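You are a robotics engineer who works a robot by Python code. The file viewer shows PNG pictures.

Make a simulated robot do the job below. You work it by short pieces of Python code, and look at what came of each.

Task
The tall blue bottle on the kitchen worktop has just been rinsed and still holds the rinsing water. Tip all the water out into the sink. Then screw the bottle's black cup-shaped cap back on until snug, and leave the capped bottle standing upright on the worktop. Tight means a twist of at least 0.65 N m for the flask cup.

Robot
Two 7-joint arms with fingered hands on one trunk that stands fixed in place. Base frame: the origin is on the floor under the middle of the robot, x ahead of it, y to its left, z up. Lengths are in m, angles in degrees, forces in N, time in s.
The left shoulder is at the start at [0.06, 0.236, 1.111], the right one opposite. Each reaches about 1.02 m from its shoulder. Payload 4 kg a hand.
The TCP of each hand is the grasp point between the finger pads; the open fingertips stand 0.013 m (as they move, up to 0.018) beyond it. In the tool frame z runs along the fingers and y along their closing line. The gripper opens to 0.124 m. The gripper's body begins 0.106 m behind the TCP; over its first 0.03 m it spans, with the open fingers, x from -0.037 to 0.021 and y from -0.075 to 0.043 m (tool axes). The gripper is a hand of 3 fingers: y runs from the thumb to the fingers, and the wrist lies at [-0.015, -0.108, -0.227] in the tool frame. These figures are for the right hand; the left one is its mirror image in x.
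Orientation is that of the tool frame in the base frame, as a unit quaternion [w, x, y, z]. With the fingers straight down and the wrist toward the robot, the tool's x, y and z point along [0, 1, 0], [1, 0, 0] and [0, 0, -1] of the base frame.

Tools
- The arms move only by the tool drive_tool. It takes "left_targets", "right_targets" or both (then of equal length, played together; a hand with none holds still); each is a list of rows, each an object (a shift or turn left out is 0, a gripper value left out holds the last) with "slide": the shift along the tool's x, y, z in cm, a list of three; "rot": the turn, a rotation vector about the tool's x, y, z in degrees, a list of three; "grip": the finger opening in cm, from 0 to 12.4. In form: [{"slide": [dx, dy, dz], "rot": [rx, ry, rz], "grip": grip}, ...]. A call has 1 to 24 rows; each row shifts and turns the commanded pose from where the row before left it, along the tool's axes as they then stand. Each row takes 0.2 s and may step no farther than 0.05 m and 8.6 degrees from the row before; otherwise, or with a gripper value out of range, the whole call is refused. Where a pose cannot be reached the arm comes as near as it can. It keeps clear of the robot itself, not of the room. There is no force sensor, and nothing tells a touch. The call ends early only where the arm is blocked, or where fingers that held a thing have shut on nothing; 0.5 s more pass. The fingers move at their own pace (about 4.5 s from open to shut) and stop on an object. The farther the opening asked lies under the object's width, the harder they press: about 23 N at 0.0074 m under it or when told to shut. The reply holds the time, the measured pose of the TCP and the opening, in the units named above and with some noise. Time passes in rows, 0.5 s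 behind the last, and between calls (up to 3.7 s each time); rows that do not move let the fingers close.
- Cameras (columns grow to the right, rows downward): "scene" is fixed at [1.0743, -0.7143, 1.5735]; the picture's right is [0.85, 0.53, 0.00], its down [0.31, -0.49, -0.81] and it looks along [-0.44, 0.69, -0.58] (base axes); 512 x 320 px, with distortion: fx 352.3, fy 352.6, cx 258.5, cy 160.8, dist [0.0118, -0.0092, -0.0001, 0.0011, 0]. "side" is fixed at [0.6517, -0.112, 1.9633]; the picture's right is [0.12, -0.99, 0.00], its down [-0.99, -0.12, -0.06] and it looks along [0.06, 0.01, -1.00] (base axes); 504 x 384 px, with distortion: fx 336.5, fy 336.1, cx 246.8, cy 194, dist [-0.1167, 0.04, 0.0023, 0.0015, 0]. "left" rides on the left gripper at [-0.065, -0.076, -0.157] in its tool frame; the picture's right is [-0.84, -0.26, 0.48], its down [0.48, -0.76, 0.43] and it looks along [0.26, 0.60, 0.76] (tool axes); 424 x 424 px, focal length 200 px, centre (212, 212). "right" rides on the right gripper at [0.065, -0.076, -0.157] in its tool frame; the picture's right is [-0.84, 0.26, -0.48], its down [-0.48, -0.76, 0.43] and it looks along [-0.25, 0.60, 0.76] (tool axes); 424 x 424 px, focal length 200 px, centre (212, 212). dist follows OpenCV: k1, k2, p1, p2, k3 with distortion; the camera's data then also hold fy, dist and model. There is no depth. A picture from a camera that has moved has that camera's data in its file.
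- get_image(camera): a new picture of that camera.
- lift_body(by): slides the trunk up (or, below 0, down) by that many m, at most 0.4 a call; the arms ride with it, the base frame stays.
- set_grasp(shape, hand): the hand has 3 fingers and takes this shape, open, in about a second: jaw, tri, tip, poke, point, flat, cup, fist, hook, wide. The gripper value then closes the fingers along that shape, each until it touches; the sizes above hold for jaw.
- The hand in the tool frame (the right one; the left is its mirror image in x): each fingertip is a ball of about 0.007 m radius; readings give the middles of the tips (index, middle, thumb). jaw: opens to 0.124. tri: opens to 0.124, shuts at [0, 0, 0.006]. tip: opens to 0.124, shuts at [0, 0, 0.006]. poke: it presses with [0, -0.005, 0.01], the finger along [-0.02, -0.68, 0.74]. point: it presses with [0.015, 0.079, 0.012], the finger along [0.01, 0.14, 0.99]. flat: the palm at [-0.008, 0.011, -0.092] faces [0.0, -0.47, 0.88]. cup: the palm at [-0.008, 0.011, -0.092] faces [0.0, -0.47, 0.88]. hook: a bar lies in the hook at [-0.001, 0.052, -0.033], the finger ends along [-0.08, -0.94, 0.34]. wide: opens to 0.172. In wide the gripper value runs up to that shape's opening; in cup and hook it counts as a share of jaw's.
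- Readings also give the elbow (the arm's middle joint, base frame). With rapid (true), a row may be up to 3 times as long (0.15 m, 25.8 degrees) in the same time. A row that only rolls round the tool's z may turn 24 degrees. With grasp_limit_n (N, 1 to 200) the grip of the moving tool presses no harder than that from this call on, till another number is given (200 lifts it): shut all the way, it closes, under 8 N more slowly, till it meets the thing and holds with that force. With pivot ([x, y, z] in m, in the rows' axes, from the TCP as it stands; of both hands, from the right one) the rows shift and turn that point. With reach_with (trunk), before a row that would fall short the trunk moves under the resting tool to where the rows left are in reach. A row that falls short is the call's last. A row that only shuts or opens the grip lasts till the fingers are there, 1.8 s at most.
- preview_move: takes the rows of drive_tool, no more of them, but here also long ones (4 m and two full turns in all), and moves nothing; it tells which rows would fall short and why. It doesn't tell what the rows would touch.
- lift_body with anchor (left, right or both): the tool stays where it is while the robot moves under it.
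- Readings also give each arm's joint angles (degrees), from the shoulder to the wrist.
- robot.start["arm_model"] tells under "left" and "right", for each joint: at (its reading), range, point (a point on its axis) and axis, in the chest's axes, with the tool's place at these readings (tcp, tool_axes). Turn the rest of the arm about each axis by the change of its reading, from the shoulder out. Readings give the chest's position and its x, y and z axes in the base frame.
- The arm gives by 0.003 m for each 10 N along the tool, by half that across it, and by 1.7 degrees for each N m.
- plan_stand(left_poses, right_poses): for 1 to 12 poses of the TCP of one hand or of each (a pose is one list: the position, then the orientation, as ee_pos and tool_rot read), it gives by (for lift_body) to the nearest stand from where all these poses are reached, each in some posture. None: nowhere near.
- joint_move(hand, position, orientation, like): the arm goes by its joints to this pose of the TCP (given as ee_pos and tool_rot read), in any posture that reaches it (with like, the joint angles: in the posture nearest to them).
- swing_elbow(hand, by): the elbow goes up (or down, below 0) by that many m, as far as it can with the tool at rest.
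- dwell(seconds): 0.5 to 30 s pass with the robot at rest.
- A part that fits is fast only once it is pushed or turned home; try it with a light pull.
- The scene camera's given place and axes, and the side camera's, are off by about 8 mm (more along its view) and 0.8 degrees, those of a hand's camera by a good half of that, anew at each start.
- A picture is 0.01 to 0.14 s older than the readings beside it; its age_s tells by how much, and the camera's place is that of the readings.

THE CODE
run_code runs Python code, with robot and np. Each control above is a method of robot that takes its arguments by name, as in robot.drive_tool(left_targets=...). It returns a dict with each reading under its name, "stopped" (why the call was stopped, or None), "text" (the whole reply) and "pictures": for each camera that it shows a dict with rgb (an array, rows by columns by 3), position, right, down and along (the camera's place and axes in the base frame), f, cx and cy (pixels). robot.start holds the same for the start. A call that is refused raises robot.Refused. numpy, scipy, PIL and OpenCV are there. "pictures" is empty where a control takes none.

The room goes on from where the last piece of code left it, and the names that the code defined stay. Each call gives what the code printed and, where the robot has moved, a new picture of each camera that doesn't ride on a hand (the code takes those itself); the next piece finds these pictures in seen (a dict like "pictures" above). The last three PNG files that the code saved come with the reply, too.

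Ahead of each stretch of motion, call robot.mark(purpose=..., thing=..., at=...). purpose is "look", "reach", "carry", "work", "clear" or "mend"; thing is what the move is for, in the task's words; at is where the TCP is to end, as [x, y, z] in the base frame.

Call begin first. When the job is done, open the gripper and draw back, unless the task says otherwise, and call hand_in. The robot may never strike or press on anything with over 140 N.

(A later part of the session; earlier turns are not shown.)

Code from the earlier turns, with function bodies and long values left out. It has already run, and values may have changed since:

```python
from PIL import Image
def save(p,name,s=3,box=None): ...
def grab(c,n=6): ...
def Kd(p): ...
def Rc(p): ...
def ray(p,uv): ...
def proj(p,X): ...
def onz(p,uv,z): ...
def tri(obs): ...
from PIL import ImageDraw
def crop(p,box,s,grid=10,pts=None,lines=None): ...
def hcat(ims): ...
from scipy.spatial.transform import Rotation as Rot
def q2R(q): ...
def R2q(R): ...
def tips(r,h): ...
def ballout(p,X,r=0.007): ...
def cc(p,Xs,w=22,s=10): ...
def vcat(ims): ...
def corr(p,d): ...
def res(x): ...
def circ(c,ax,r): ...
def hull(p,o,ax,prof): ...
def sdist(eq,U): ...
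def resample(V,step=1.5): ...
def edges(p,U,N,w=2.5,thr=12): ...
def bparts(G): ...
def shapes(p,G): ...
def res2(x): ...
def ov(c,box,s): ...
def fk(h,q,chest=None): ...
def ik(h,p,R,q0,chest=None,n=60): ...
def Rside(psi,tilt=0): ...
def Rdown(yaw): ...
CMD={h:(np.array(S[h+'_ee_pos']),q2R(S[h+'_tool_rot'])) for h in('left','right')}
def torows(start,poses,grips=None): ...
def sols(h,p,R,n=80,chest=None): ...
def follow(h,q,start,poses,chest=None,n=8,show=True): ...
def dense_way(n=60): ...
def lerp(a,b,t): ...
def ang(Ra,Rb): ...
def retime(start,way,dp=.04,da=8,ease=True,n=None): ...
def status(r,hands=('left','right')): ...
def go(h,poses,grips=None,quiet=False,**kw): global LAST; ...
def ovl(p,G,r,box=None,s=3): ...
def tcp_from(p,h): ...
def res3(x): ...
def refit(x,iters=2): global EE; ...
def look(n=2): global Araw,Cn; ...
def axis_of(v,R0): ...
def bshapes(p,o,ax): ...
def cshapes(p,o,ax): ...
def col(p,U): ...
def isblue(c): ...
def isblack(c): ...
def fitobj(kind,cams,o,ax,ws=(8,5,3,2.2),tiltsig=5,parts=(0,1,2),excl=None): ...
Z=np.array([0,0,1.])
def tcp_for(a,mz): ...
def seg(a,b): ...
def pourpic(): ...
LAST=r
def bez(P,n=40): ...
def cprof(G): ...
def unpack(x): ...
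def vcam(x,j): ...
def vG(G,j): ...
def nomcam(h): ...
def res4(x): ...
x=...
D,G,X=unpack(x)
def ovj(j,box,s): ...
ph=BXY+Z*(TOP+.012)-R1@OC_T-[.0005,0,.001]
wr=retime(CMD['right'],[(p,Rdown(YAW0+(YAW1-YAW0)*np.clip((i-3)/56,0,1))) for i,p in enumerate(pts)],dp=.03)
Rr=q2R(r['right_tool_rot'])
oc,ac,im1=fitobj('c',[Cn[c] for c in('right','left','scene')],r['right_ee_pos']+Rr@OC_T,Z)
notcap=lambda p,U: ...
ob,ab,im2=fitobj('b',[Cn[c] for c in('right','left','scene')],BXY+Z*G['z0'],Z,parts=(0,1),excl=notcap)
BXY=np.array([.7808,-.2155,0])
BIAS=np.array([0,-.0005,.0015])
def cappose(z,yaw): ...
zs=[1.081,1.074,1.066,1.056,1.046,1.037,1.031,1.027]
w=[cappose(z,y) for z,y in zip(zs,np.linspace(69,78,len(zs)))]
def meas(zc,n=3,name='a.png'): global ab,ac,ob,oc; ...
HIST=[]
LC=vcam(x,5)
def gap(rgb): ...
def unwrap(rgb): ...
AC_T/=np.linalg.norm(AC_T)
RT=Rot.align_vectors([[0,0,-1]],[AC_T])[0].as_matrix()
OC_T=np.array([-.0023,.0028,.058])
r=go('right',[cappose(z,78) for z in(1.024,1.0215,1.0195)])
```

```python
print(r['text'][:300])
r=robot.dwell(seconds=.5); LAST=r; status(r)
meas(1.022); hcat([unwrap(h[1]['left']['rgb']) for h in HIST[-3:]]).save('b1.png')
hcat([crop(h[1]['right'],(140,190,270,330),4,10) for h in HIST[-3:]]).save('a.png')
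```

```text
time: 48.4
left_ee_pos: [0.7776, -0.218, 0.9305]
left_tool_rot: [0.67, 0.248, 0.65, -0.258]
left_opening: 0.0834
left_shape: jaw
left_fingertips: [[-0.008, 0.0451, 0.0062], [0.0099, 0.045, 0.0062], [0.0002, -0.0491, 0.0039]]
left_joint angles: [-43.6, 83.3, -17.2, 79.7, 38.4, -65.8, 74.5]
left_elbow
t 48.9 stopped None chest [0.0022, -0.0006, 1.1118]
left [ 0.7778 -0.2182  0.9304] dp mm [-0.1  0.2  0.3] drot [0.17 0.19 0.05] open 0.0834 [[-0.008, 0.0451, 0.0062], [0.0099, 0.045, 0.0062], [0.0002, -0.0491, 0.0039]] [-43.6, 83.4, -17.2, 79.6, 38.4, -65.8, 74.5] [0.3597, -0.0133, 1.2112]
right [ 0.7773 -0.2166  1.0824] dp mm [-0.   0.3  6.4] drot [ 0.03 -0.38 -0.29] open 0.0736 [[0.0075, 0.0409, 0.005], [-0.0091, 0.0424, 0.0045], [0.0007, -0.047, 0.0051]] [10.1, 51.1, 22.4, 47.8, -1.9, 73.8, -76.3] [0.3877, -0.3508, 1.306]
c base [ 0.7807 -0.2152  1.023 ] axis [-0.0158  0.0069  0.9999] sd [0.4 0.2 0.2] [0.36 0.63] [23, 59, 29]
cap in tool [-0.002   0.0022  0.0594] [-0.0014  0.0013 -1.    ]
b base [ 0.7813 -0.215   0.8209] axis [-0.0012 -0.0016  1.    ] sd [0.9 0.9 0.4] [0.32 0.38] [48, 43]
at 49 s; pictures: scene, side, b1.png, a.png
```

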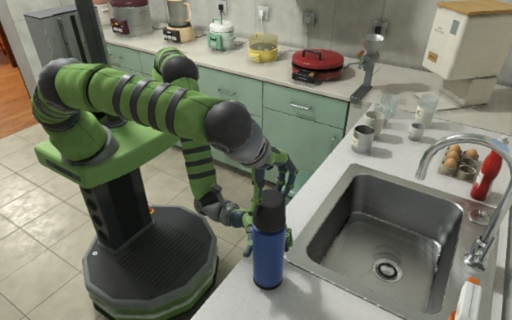

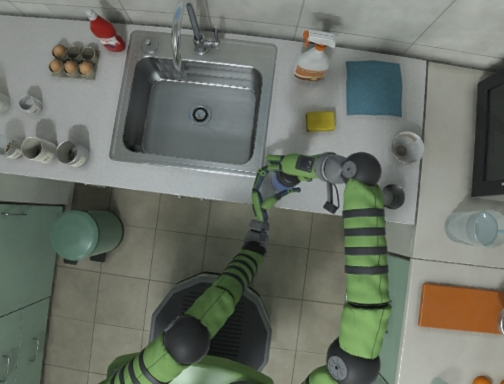

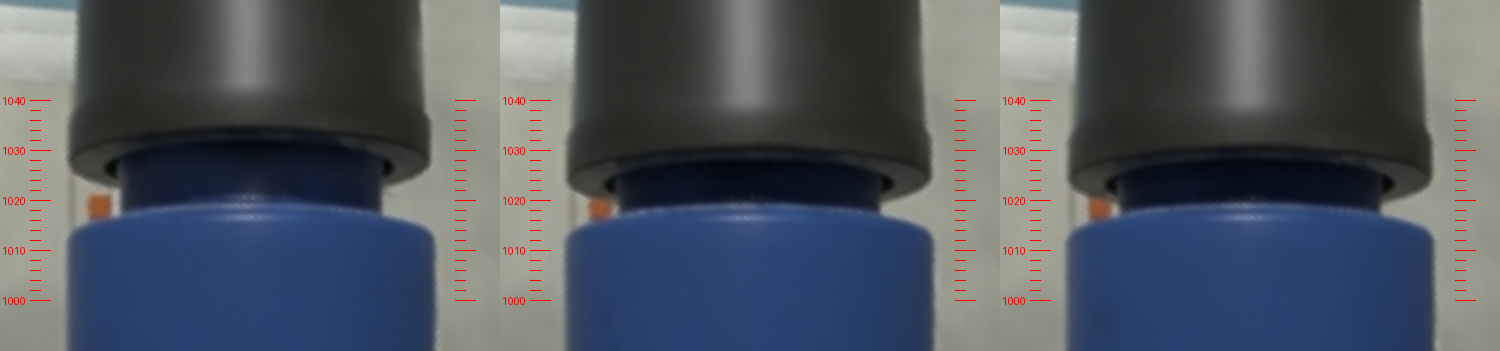

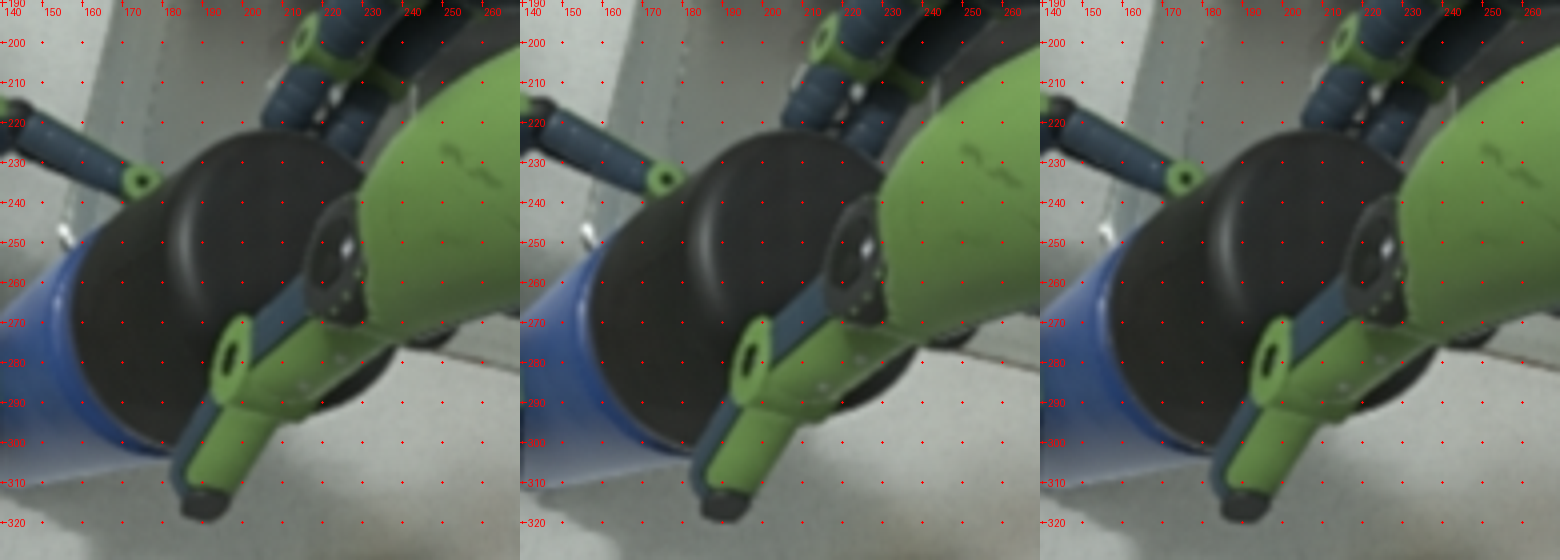

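```python
def stroke(y0,y1,z0,z1,step=8.2,ease=True):
    n=int(np.ceil(abs(y1-y0)/step+(1 if ease else 0))); w=np.ones(n)
    if ease and n>2: w[0]=w[-1]=.5
    return [cappose(z0+(z1-z0)*t,y0+(y1-y0)*t) for t in np.cumsum(w)/w.sum()]
AC_T=np.array([-.006,-.002,-1]); AC_T/=np.linalg.norm(AC_T); RT=Rot.align_vectors([[0,0,-1]],[AC_T])[0].as_matrix(); OC_T=np.array([-.0022,.0024,.058])
w=stroke(78,-84,1.0195,1.019)
pv=robot.preview_move(right_targets=torows(CMD['right'],w))['text']; print(len(w),pv)
if pv.startswith('every'):
    robot.mark(purpose='work',thing='black cup-shaped cap',at=w[-1][0].round(3).tolist())
    r=go('right',w); meas(1.021); hcat([unwrap(h[1]['left']['rgb']) for h in HIST[-3:]]).save('b1.png')
```

```text
21 every row is in reach
right fingertips at the last pose, as now bent (base frame): [[0.795, -0.252, 1.073], [0.778, -0.254, 1.073], [0.778, -0.165, 1.074]]
t 53.7 stopped None chest [0.0042, -0.0003, 1.1111]
left [ 0.7764 -0.2174  0.933 ] dp mm [-1.5  1.   2.9] drot [0.17 0.19 0.05] open 0.0837 [[-0.0073, 0.0447, 0.0059], [0.0092, 0.0459, 0.0066], [0.0001, -0.0488, 0.0059]] [-43.6, 83.3, -17.3, 79.7, 38.3, -65.8, 74.6] [0.3597, -0.0133, 1.2112]
right [ 0.7847 -0.2128  1.08  ] dp mm [ 1.6 -0.3  4.5] drot [-0.09 -0.13 -0.04] open 0.0735 [[0.0075, 0.0409, 0.005], [-0.0091, 0.0424, 0.0045], [0.0007, -0.047, 0.0051]] [-35.0, 64.9, -56.6, 48.4, -7.9, 80.3, 87.4] [0.3798, -0.1141, 1.3152]
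c base [ 0.7791 -0.2138  1.0217] axis [0.0401 0.0082 0.9992] sd [0.5 0.3 0.2] [0.45 0.72] [21, 52, 17]
cap in tool [-0.0054  0.0004  0.0583] [ 0.0367 -0.0042 -0.9993]
b base [ 0.7818 -0.2147  0.8203] axis [-0.0189  0.0077  0.9998] sd [1.4 1.4 0.4] [0.7  1.01] [24, 34]
at 54 s; pictures: scene, side, a.png, b1.png
```

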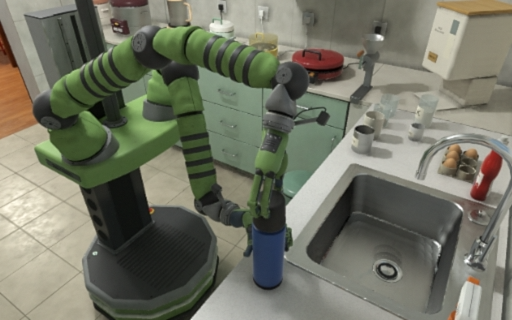

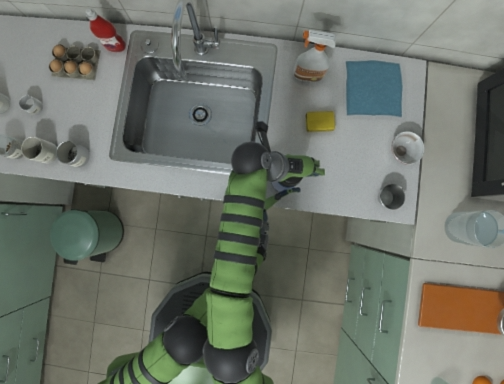

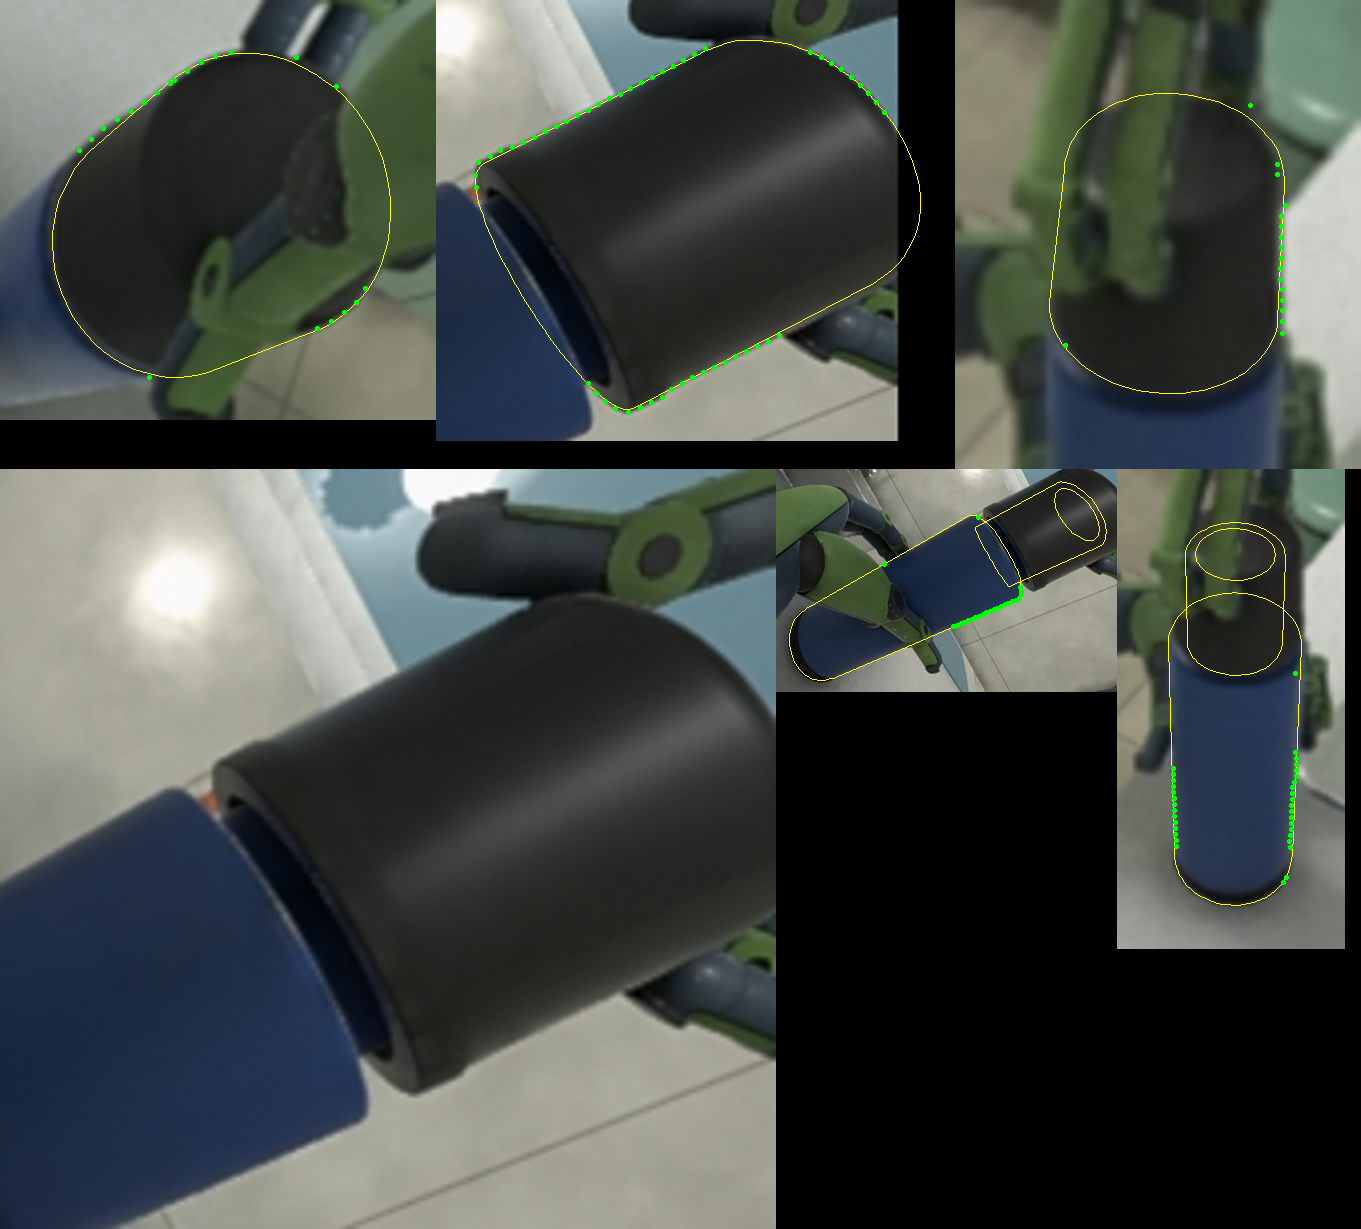

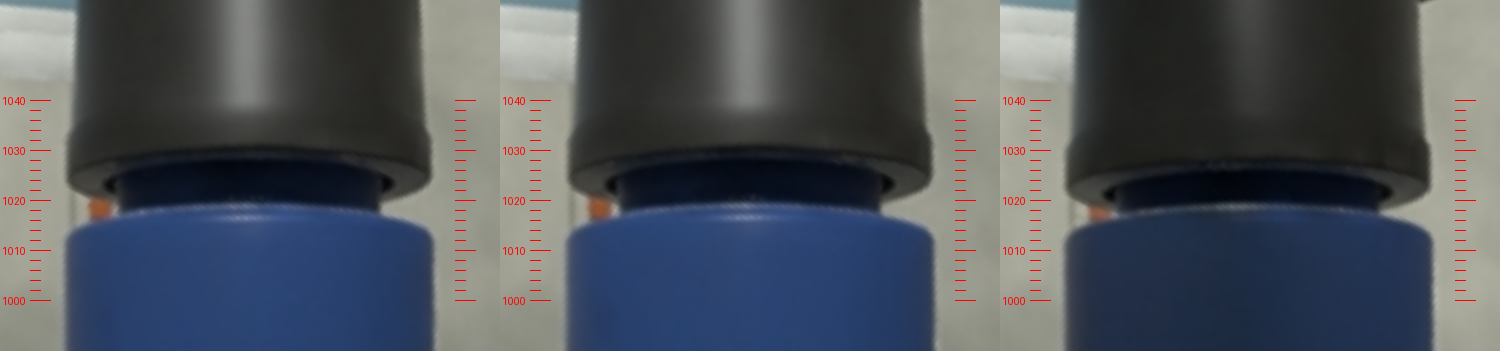

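```python
def windback(zc,y0,y1=80):
    global LAST
    robot.mark(purpose='work',thing='black cup-shaped cap',at=cappose(zc,y1)[0].round(3).tolist())
    first=cappose(zc,y0+6)
    n=int(np.ceil((y1-y0-6-10)/20)); ys=list(np.linspace(y0+6,y1-10,n+1)[1:])+[y1]
    piv=OC_T*[1,1,0]
    pp=lambda P:(P[0]+P[1]@piv,P[1])
    rows=[{'grip':9.0}]+torows(pp(CMD['right']),[pp(first)])+[{'rot':[0,0,-float(d)]} for d in np.diff([y0+6]+ys)]
    r=robot.drive_tool(right_targets=rows,pivot=piv.tolist())
    CMD['right']=cappose(zc,y1); LAST=r; status(r); return r
RT=np.eye(3); OC_T=np.array([-.001,.0024,.058]); BIAS=np.array([.0005,-.0002,.0015])
r=windback(1.0205,-84)
meas(1.021); hcat([unwrap(h[1]['left']['rgb']) for h in HIST[-3:]]).save('b1.png')
```

```text
t 57.5 stopped None chest [0.0031, -0.0019, 1.1123]
left [ 0.7776 -0.2191  0.9319] dp mm [-0.3 -0.7  1.8] drot [0.17 0.19 0.05] open 0.0838 [[-0.0078, 0.0446, 0.0064], [0.0107, 0.0459, 0.006], [0.0004, -0.0477, 0.0057]] [-43.7, 83.3, -17.2, 79.8, 38.4, -65.9, 74.5] [0.3597, -0.0133, 1.2112]
right [ 0.7784 -0.2173  1.0808] dp mm [-0.5  0.2  3.8] drot [ 0.44 -0.27  0.13] open 0.0902 [[0.0078, 0.0517, 0.0058], [-0.0089, 0.0514, 0.0038], [0.0, -0.0535, 0.0043]] [10.3, 53.4, 24.4, 44.0, -3.1, 77.6, -77.4] [0.3951, -0.3487, 1.2936]
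c base [ 0.7795 -0.2151  1.0213] axis [4.6e-03 7.0e-04 1.0e+00] sd [0.3 0.2 0.2] [0.37 0.61] [24, 69, 30]
cap in tool [-0.0005  0.0019  0.0595] [-0.0077  0.0098 -0.9999]
b base [ 0.7803 -0.2137  0.8212] axis [ 8.0e-04 -7.2e-03  1.0e+00] sd [1.  0.9 0.4] [0.32 0.39] [47, 40]
at 58 s; pictures: scene, side, a.png, b1.png
```

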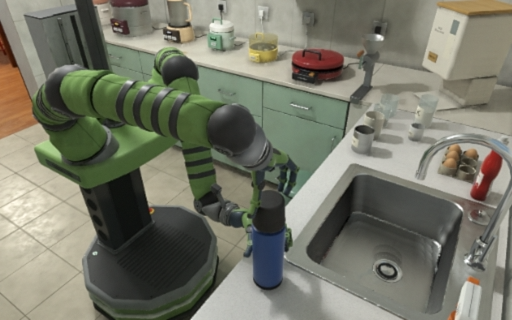

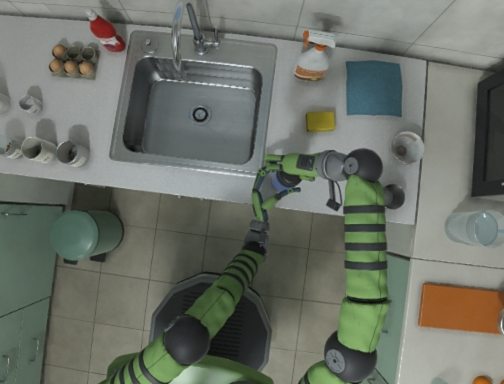

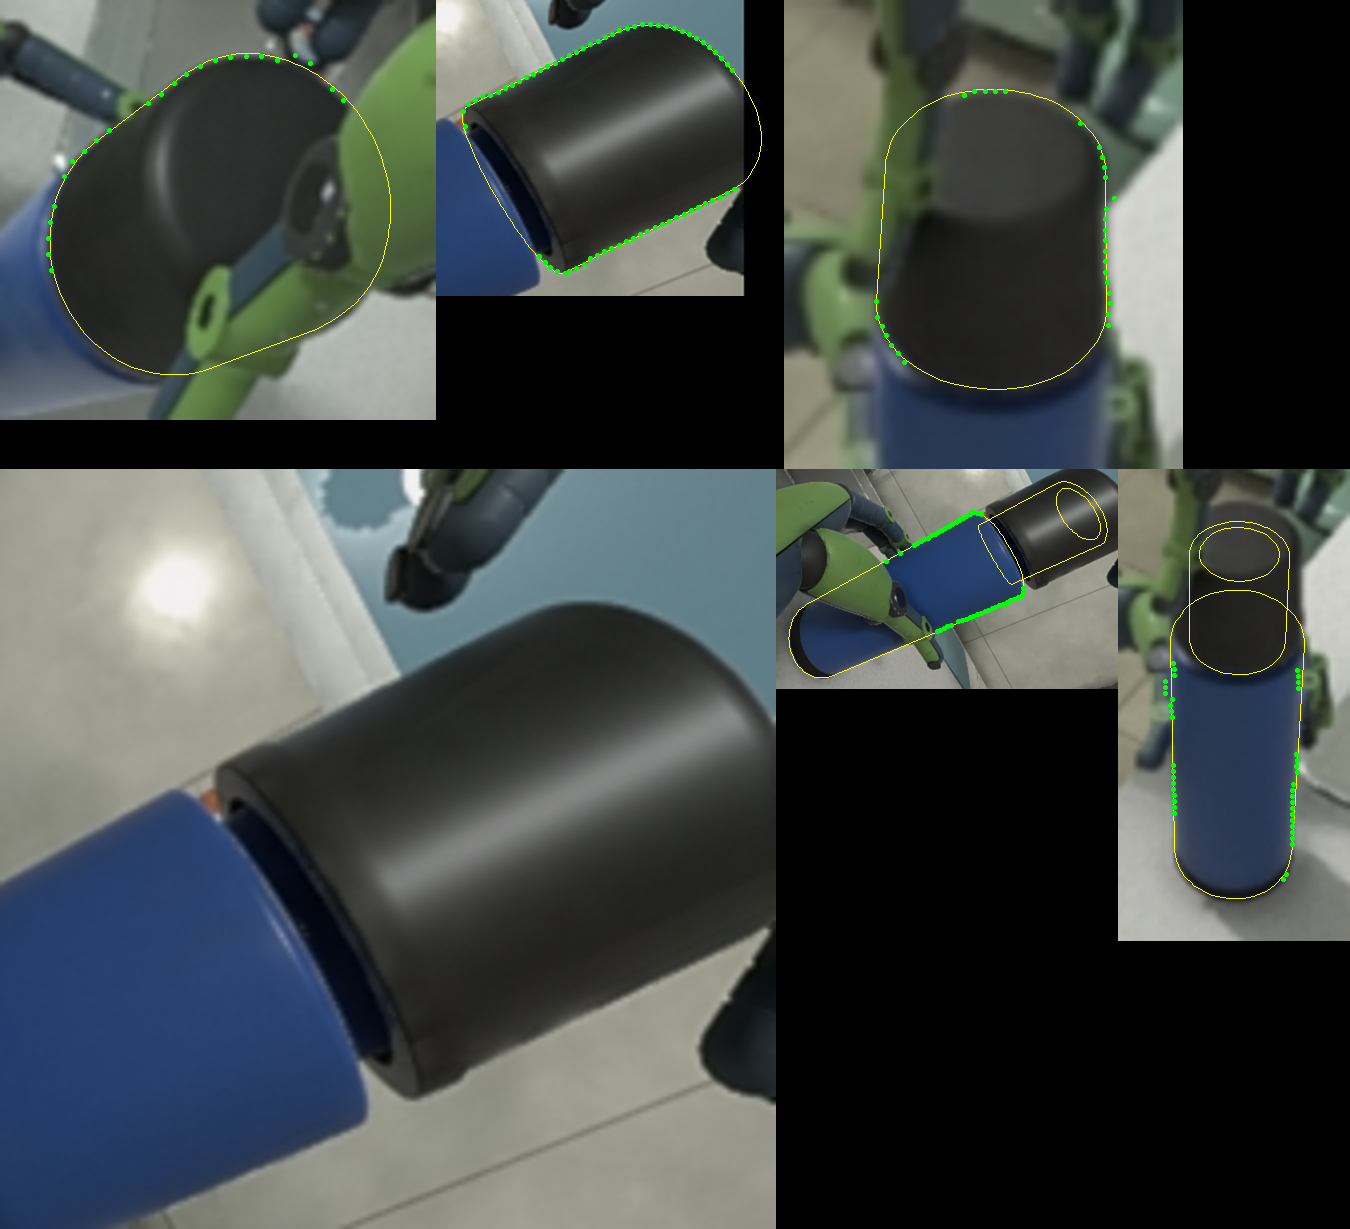

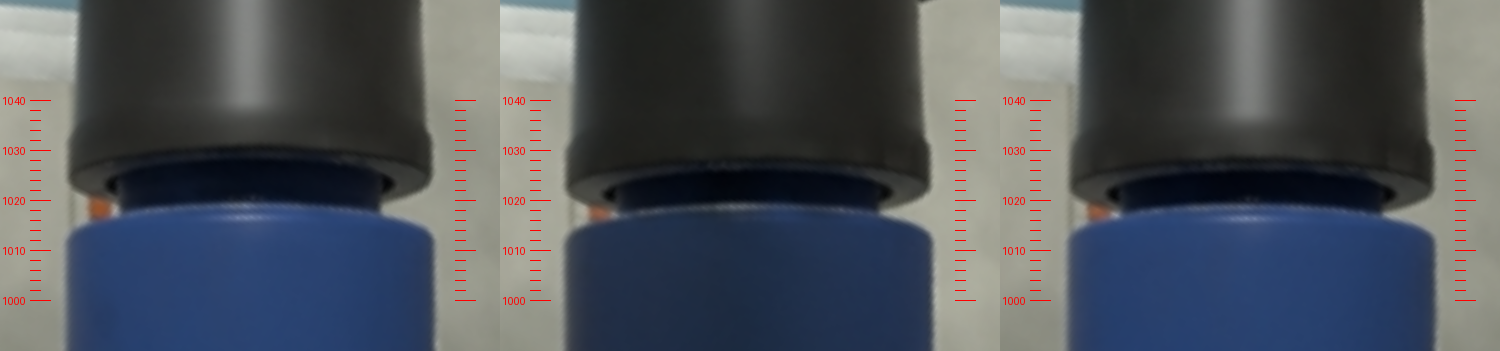

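```python
RL0=q2R(LAST['left_tool_rot']); REFL=HIST[-1][1]['left']['rgb']
def twist(r):
    a=Rot.from_matrix(q2R(r['right_tool_rot'])@CMD['right'][1].T).as_rotvec(degrees=True)[2]
    b=Rot.from_matrix(q2R(r['left_tool_rot'])@RL0.T).as_rotvec(degrees=True)[2]
    t=np.array(r['right_fingertips']); sh=(t[:2,0].mean()-t[2,0])*1e3
    print('   twist: right lag %.2f, left give %.2f, finger shear %.1f mm'%(a,b,sh),'dp',((r['right_ee_pos']-CMD['right'][0])*1e3).round(1),r['right_opening'],r['right_fingertips'],r['left_fingertips']); return a,b,sh
robot.mark(purpose='work',thing='black cup-shaped cap',at=cappose(1.016,-84)[0].round(3).tolist())
P=cappose(1.018,80)
r=go('right',[P,P,P],[None,0,0]); twist(r)
yaw=80; zc=1.018
for y1 in(-20,-52,-84):
    z1=zc-.004*(yaw-y1)/360
    r=go('right',stroke(yaw,y1,zc,z1,ease=yaw==80),quiet=True); yaw,zc=y1,z1; print(yaw); a,b,sh=twist(r)
    if r['stopped'] or a>.7 or b<-.5 or abs(sh)>4: break
meas(1.02); hcat([unwrap(h[1]['left']['rgb']) for h in HIST[-3:]]).save('b1.png')
```

```text
t 59.3 stopped None chest [0.0029, -0.0018, 1.1124]
left [ 0.7781 -0.2188  0.9317] dp mm [ 0.2 -0.4  1.6] drot [0.06 0.15 0.16] open 0.0839 [[-0.0078, 0.0446, 0.0064], [0.0107, 0.0459, 0.006], [0.0004, -0.0477, 0.0057]] [-43.6, 83.3, -17.2, 79.7, 38.4, -65.7, 74.5] [0.3597, -0.0133, 1.2112]
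right [ 0.779  -0.2165  1.0789] dp mm [0.1 1.  4.4] drot [ 0.34 -0.03 -0.21] open 0.0787 [[0.0079, 0.0396, 0.0052], [-0.0083, 0.0424, 0.0052], [0.0, -0.0469, 0.0063]] [10.3, 53.5, 24.3, 44.0, -3.2, 77.6, -77.3] [0.3953, -0.3502, 1.2943]
   twist: right lag -0.21, left give 0.10, finger shear -0.2 mm dp [0.1 1.  4.4] 0.0787 [[0.0079, 0.0396, 0.0052], [-0.0083, 0.0424, 0.0052], [0.0, -0.0469, 0.0063]] [[-0.0078, 0.0446, 0.0064], [0.0107, 0.0459, 0.006], [0.0004, -0.0477, 0.0057]]
-20
   twist: right lag 0.37, left give 0.03, finger shear -0.2 mm dp [3.7 0.3 4. ] 0.0784 [[0.0079, 0.0396, 0.0052], [-0.0083, 0.0424, 0.0052], [0.0, -0.0469, 0.0063]] [[-0.0084, 0.0438, 0.006], [0.0087, 0.0455, 0.0061], [-0.0004, -0.0477, 0.0057]]
-52
   twist: right lag -0.08, left give 0.03, finger shear 0.4 mm dp [1.1 1.4 5. ] 0.0784 [[0.0091, 0.0406, 0.0049], [-0.0083, 0.0424, 0.0052], [0.0, -0.0469, 0.0063]] [[-0.0084, 0.0438, 0.006], [0.0087, 0.0455, 0.0061], [-0.0004, -0.0477, 0.0057]]
-84
   twist: right lag 0.19, left give -0.00, finger shear 0.1 mm dp [ 1.4 -0.3  5.2] 0.0735 [[0.0091, 0.0406, 0.0049], [-0.0083, 0.0424, 0.0052], [0.0003, -0.0482, 0.0048]] [[-0.0084, 0.0438, 0.006], [0.0087, 0.0455, 0.0061], [-0.0004, -0.0477, 0.0057]]
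c base [ 0.7782 -0.2134  1.0207] axis [0.0565 0.005  0.9984] sd [0.6 0.3 0.2] [0.48 0.8 ] [17, 50, 20]
cap in tool [-0.0046 -0.0003  0.0572] [ 0.0626  0.0034 -0.998 ]
b base [ 0.7802 -0.2133  0.8217] axis [-8.2e-03  9.0e-04  1.0e+00] sd [1.6 2.1 0.6] [0.86 1.12] [19, 38]
at 65 s; pictures: scene, side, a.png, b1.png
```

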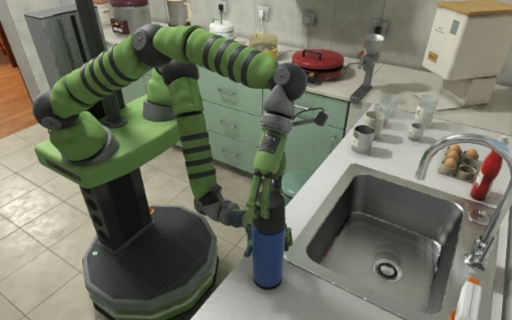

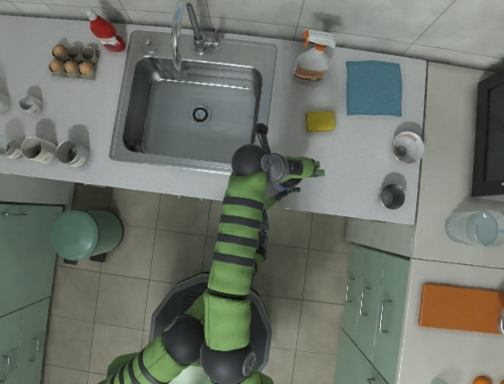

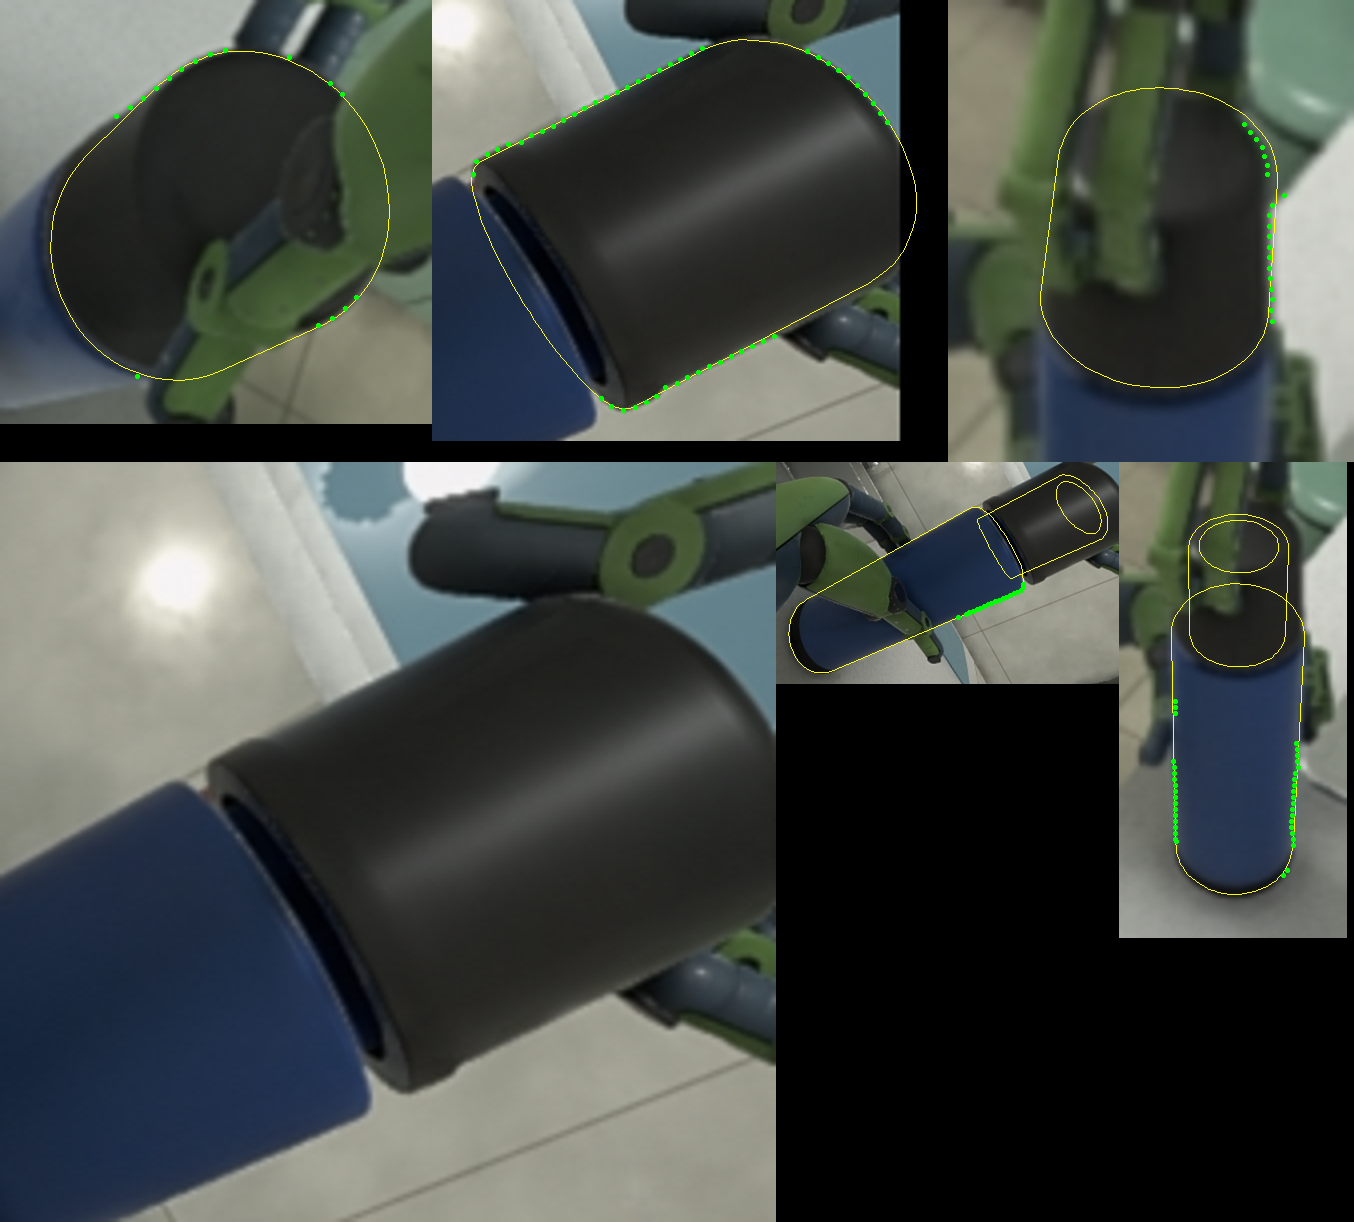

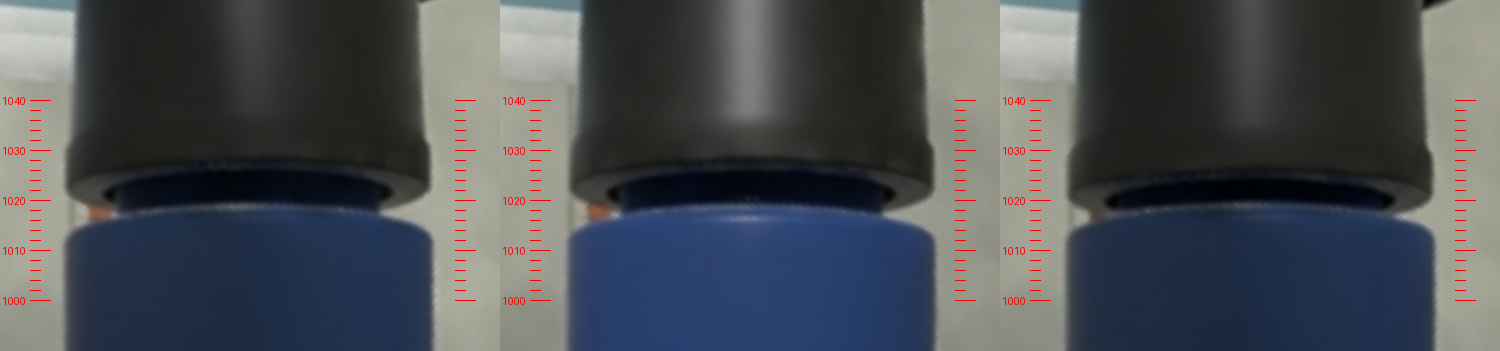

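```python
BIAS=np.array([.001,.0002,.003])
r=windback(1.0185,-84)
robot.mark(purpose='work',thing='black cup-shaped cap',at=cappose(1.017,0)[0].round(3).tolist())
P=cappose(1.0175,80)
r=go('right',[P,P,P],[None,0,0],quiet=True); twist(r)
look(2); HIST.append((r,Araw)); RL0=q2R(r['left_tool_rot']); IREF=len(HIST)-1
yaw=80; zc=1.0175
for y1 in(53,26,-1,-28,-56,-84):
    z1=zc-.004*(yaw-y1)/360
    r=go('right',stroke(yaw,y1,zc,z1,ease=False),quiet=True); yaw,zc=y1,z1; print(yaw); a,b,sh=twist(r)
    if r['stopped'] or a>.7 or b<-.4 or abs(sh)>3: break
status(r)
meas(1.019); hcat([unwrap(h[1]['left']['rgb']) for h in HIST[-3:]]).save('b1.png')
```

```text
t 69.2 stopped None chest [0.0046, -0.0006, 1.1099]
left [ 0.7776 -0.2167  0.9311] dp mm [-0.3  1.7  1. ] drot [0.06 0.15 0.16] open 0.0836 [[-0.0084, 0.0438, 0.006], [0.0087, 0.0455, 0.0061], [-0.0004, -0.0477, 0.0057]] [-43.7, 83.2, -17.1, 79.9, 38.5, -65.9, 74.4] [0.358, -0.0144, 1.2094]
right [ 0.7791 -0.2163  1.0764] dp mm [0.7 1.6 2.9] drot [ 0.1  -0.12 -0.1 ] open 0.0915 [[0.0083, 0.0536, 0.0048], [-0.0092, 0.0521, 0.0055], [-0.0005, -0.0538, 0.0043]] [10.1, 53.3, 23.7, 44.3, -2.7, 77.2, -77.4] [0.4001, -0.3504, 1.2922]
   twist: right lag -0.33, left give 0.21, finger shear 0.9 mm dp [0.  1.9 3.8] 0.0784 [[0.0084, 0.0388, 0.0046], [-0.0095, 0.0397, 0.005], [-0.0015, -0.0503, 0.0066]] [[-0.0084, 0.0438, 0.006], [0.0087, 0.0455, 0.0061], [-0.0004, -0.0477, 0.0057]]
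53
   twist: right lag 0.89, left give -0.98, finger shear 2.1 mm dp [-0.2 -0.7  3.3] 0.078 [[0.0091, 0.0379, 0.0054], [-0.0095, 0.0397, 0.005], [-0.0023, -0.0484, 0.0054]] [[-0.0084, 0.0438, 0.006], [0.0098, 0.0451, 0.0063], [0.0015, -0.0482, 0.0057]]
t 72.5 stopped None chest [0.0042, -0.0004, 1.11]
left [ 0.7773 -0.2169  0.9316] dp mm [-0.6  1.5  1.5] drot [ 0.02 -0.01 -0.71] open 0.0832 [[-0.0084, 0.0438, 0.006], [0.0098, 0.0451, 0.0063], [0.0015, -0.0482, 0.0057]] [-43.6, 83.1, -17.4, 80.1, 37.4, -65.8, 75.1] [0.3589, -0.0103, 1.2118]
right [ 0.7774 -0.2177  1.0755] dp mm [-0.2 -0.7  3.3] drot [0.25 0.4  0.89] open 0.078 [[0.0091, 0.0379, 0.0054], [-0.0095, 0.0397, 0.005], [-0.0023, -0.0484, 0.0054]] [9.6, 43.0, 17.5, 63.4, -1.8, 53.7, -55.6] [0.358, -0.3609, 1.3472]
c base [ 0.7805 -0.2169  1.0203] axis [-0.0172  0.0077  0.9998] sd [0.3 0.2 0.2] [0.4  0.73] [23, 61, 33]
cap in tool [-0.0025  0.0025  0.0552] [ 0.0266 -0.0045 -0.9996]
b base [ 0.7794 -0.2145  0.823 ] axis [ 0.0122 -0.0127  0.9998] sd [1.1 1.1 0.9] [0.39 0.43] [46, 37]
at 73 s; pictures: scene, side, a.png, b1.png
```

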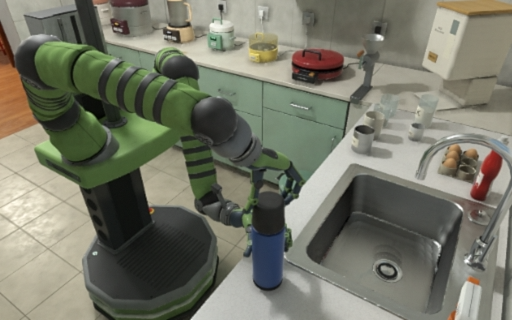

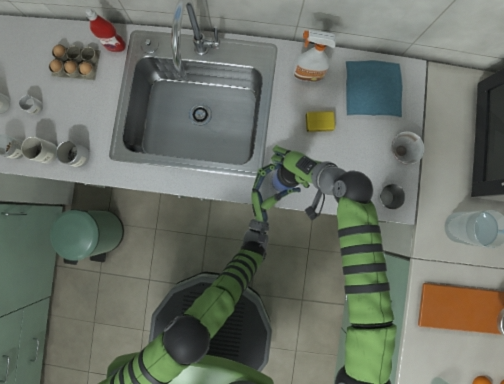

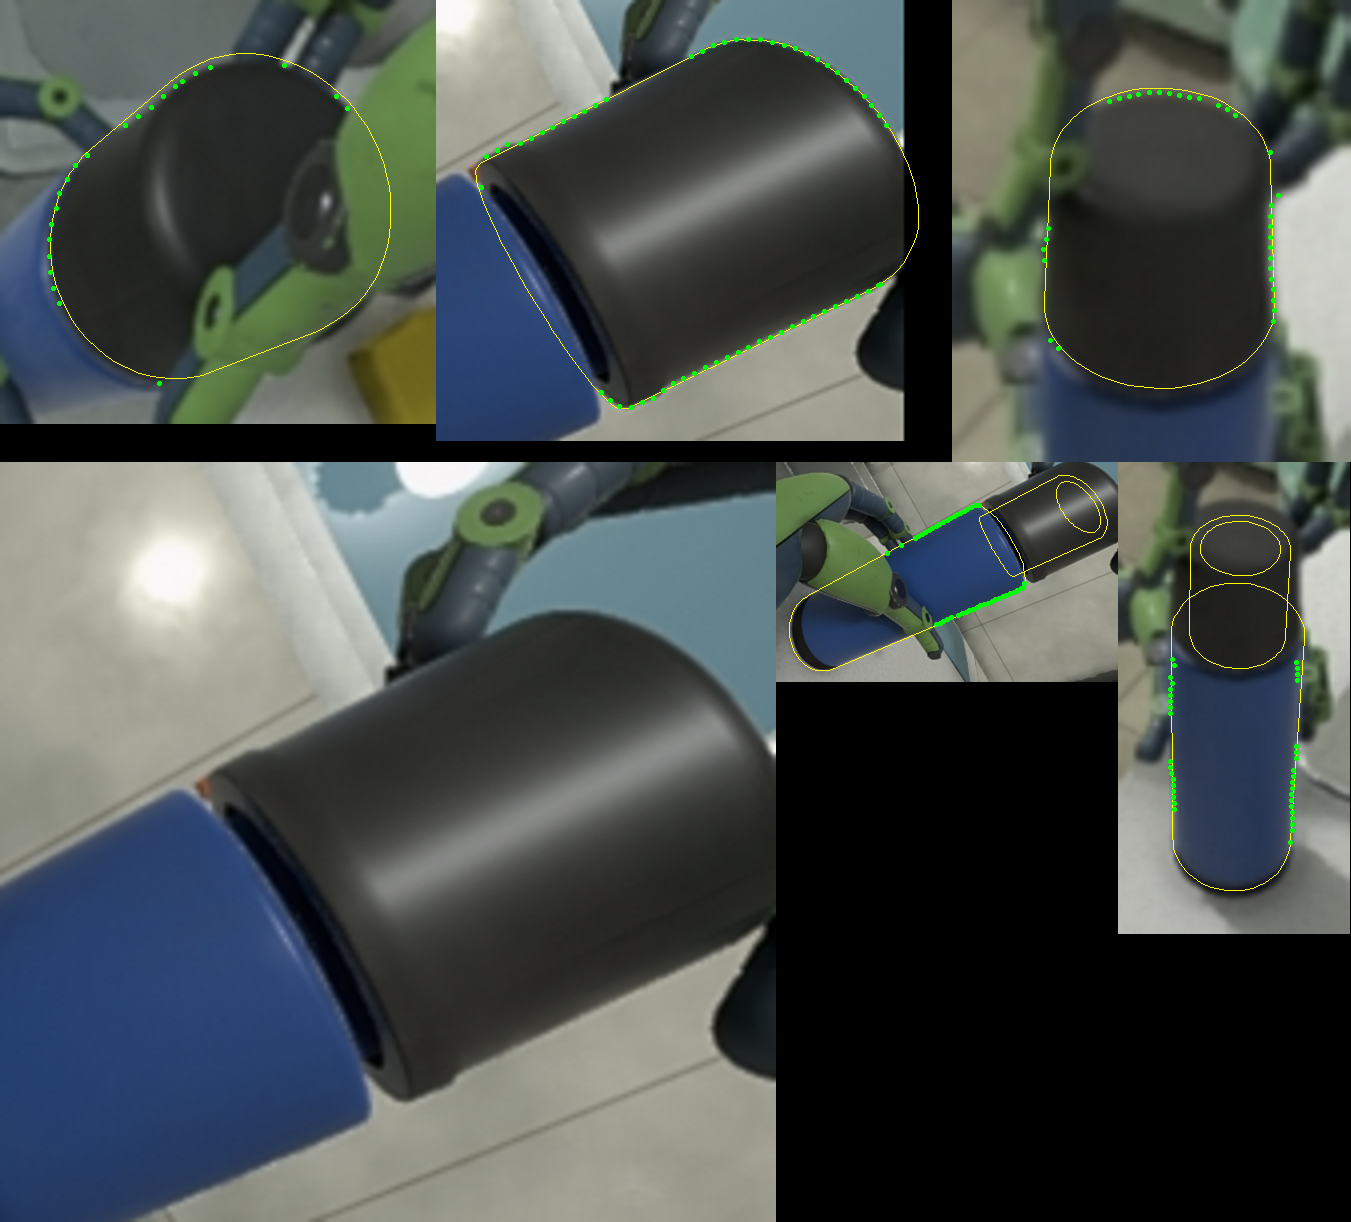

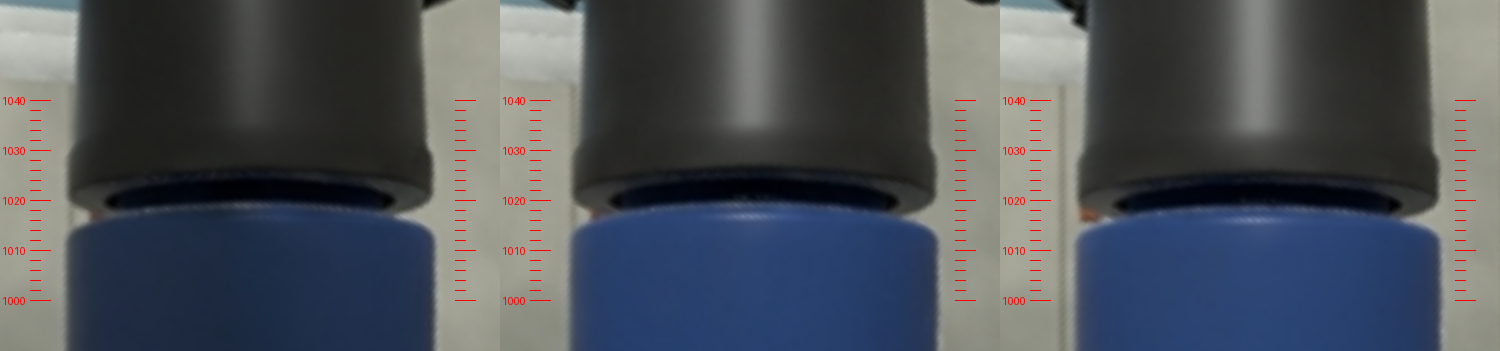

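```python
robot.mark(purpose='work',thing='black cup-shaped cap',at=cappose(zc,37)[0].round(3).tolist())
prev=(a-b)/2
for k in range(3):
    y1=yaw-8
    r=go('right',stroke(yaw,y1,zc,zc,step=4.1,ease=False),quiet=True); yaw=y1; print(yaw); a,b,sh=twist(r)
    m=(a-b)/2
    if r['stopped'] or m>1.6 or m<prev+.05: break
    prev=m
status(r)
meas(1.019); hcat([crop(h[1]['left'],(130,110,424,350),2,0) for h in HIST[-3:]]).save('b1.png')
```

```text
45
   twist: right lag 1.31, left give -1.08, finger shear 0.5 mm dp [-0.4  1.   4. ] 0.0781 [[0.0091, 0.0379, 0.0054], [-0.0095, 0.0397, 0.005], [-0.0007, -0.0498, 0.0049]] [[-0.0085, 0.0427, 0.0056], [0.0096, 0.0437, 0.0064], [0.0005, -0.0468, 0.0063]]
37
   twist: right lag 0.69, left give -0.72, finger shear -3.8 mm dp [1.4 0.  4.5] 0.0776 [[0.0079, 0.0389, 0.0053], [-0.0092, 0.039, 0.0053], [0.0032, -0.0501, 0.0059]] [[-0.0079, 0.0411, 0.0064], [0.0087, 0.0417, 0.0053], [0.0, -0.0463, 0.0068]]
t 74.3 stopped None chest [0.0017, -0.0004, 1.1109]
left [ 0.7749 -0.2165  0.9325] dp mm [-3.   1.9  2.4] drot [ 0.21 -0.17 -0.45] open 0.0782 [[-0.0079, 0.0411, 0.0064], [0.0087, 0.0417, 0.0053], [0.0, -0.0463, 0.0068]] [-43.6, 83.1, -17.4, 80.3, 37.6, -66.0, 75.0] [0.3565, -0.0114, 1.2132]
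right [ 0.7787 -0.2163  1.0767] dp mm [1.4 0.  4.5] drot [0.31 0.1  0.69] open 0.0776 [[0.0079, 0.0389, 0.0053], [-0.0092, 0.039, 0.0053], [0.0032, -0.0501, 0.0059]] [4.8, 38.4, 10.0, 71.3, -3.9, 42.1, -39.1] [0.336, -0.3483, 1.376]
c base [ 0.781  -0.2189  1.0204] axis [-0.053   0.0428  0.9977] sd [0.3 0.2 0.2] [0.47 0.79] [28, 59, 42]
cap in tool [-0.0038  0.0001  0.0563] [ 0.0716 -0.0139 -0.9973]
b base [ 0.7864 -0.2246  0.8227] axis [-0.0245  0.0281  0.9993] sd [1.  1.1 1. ] [0.37 0.38] [44, 49]
at 74 s; pictures: scene, side, a.png, b1.png
```

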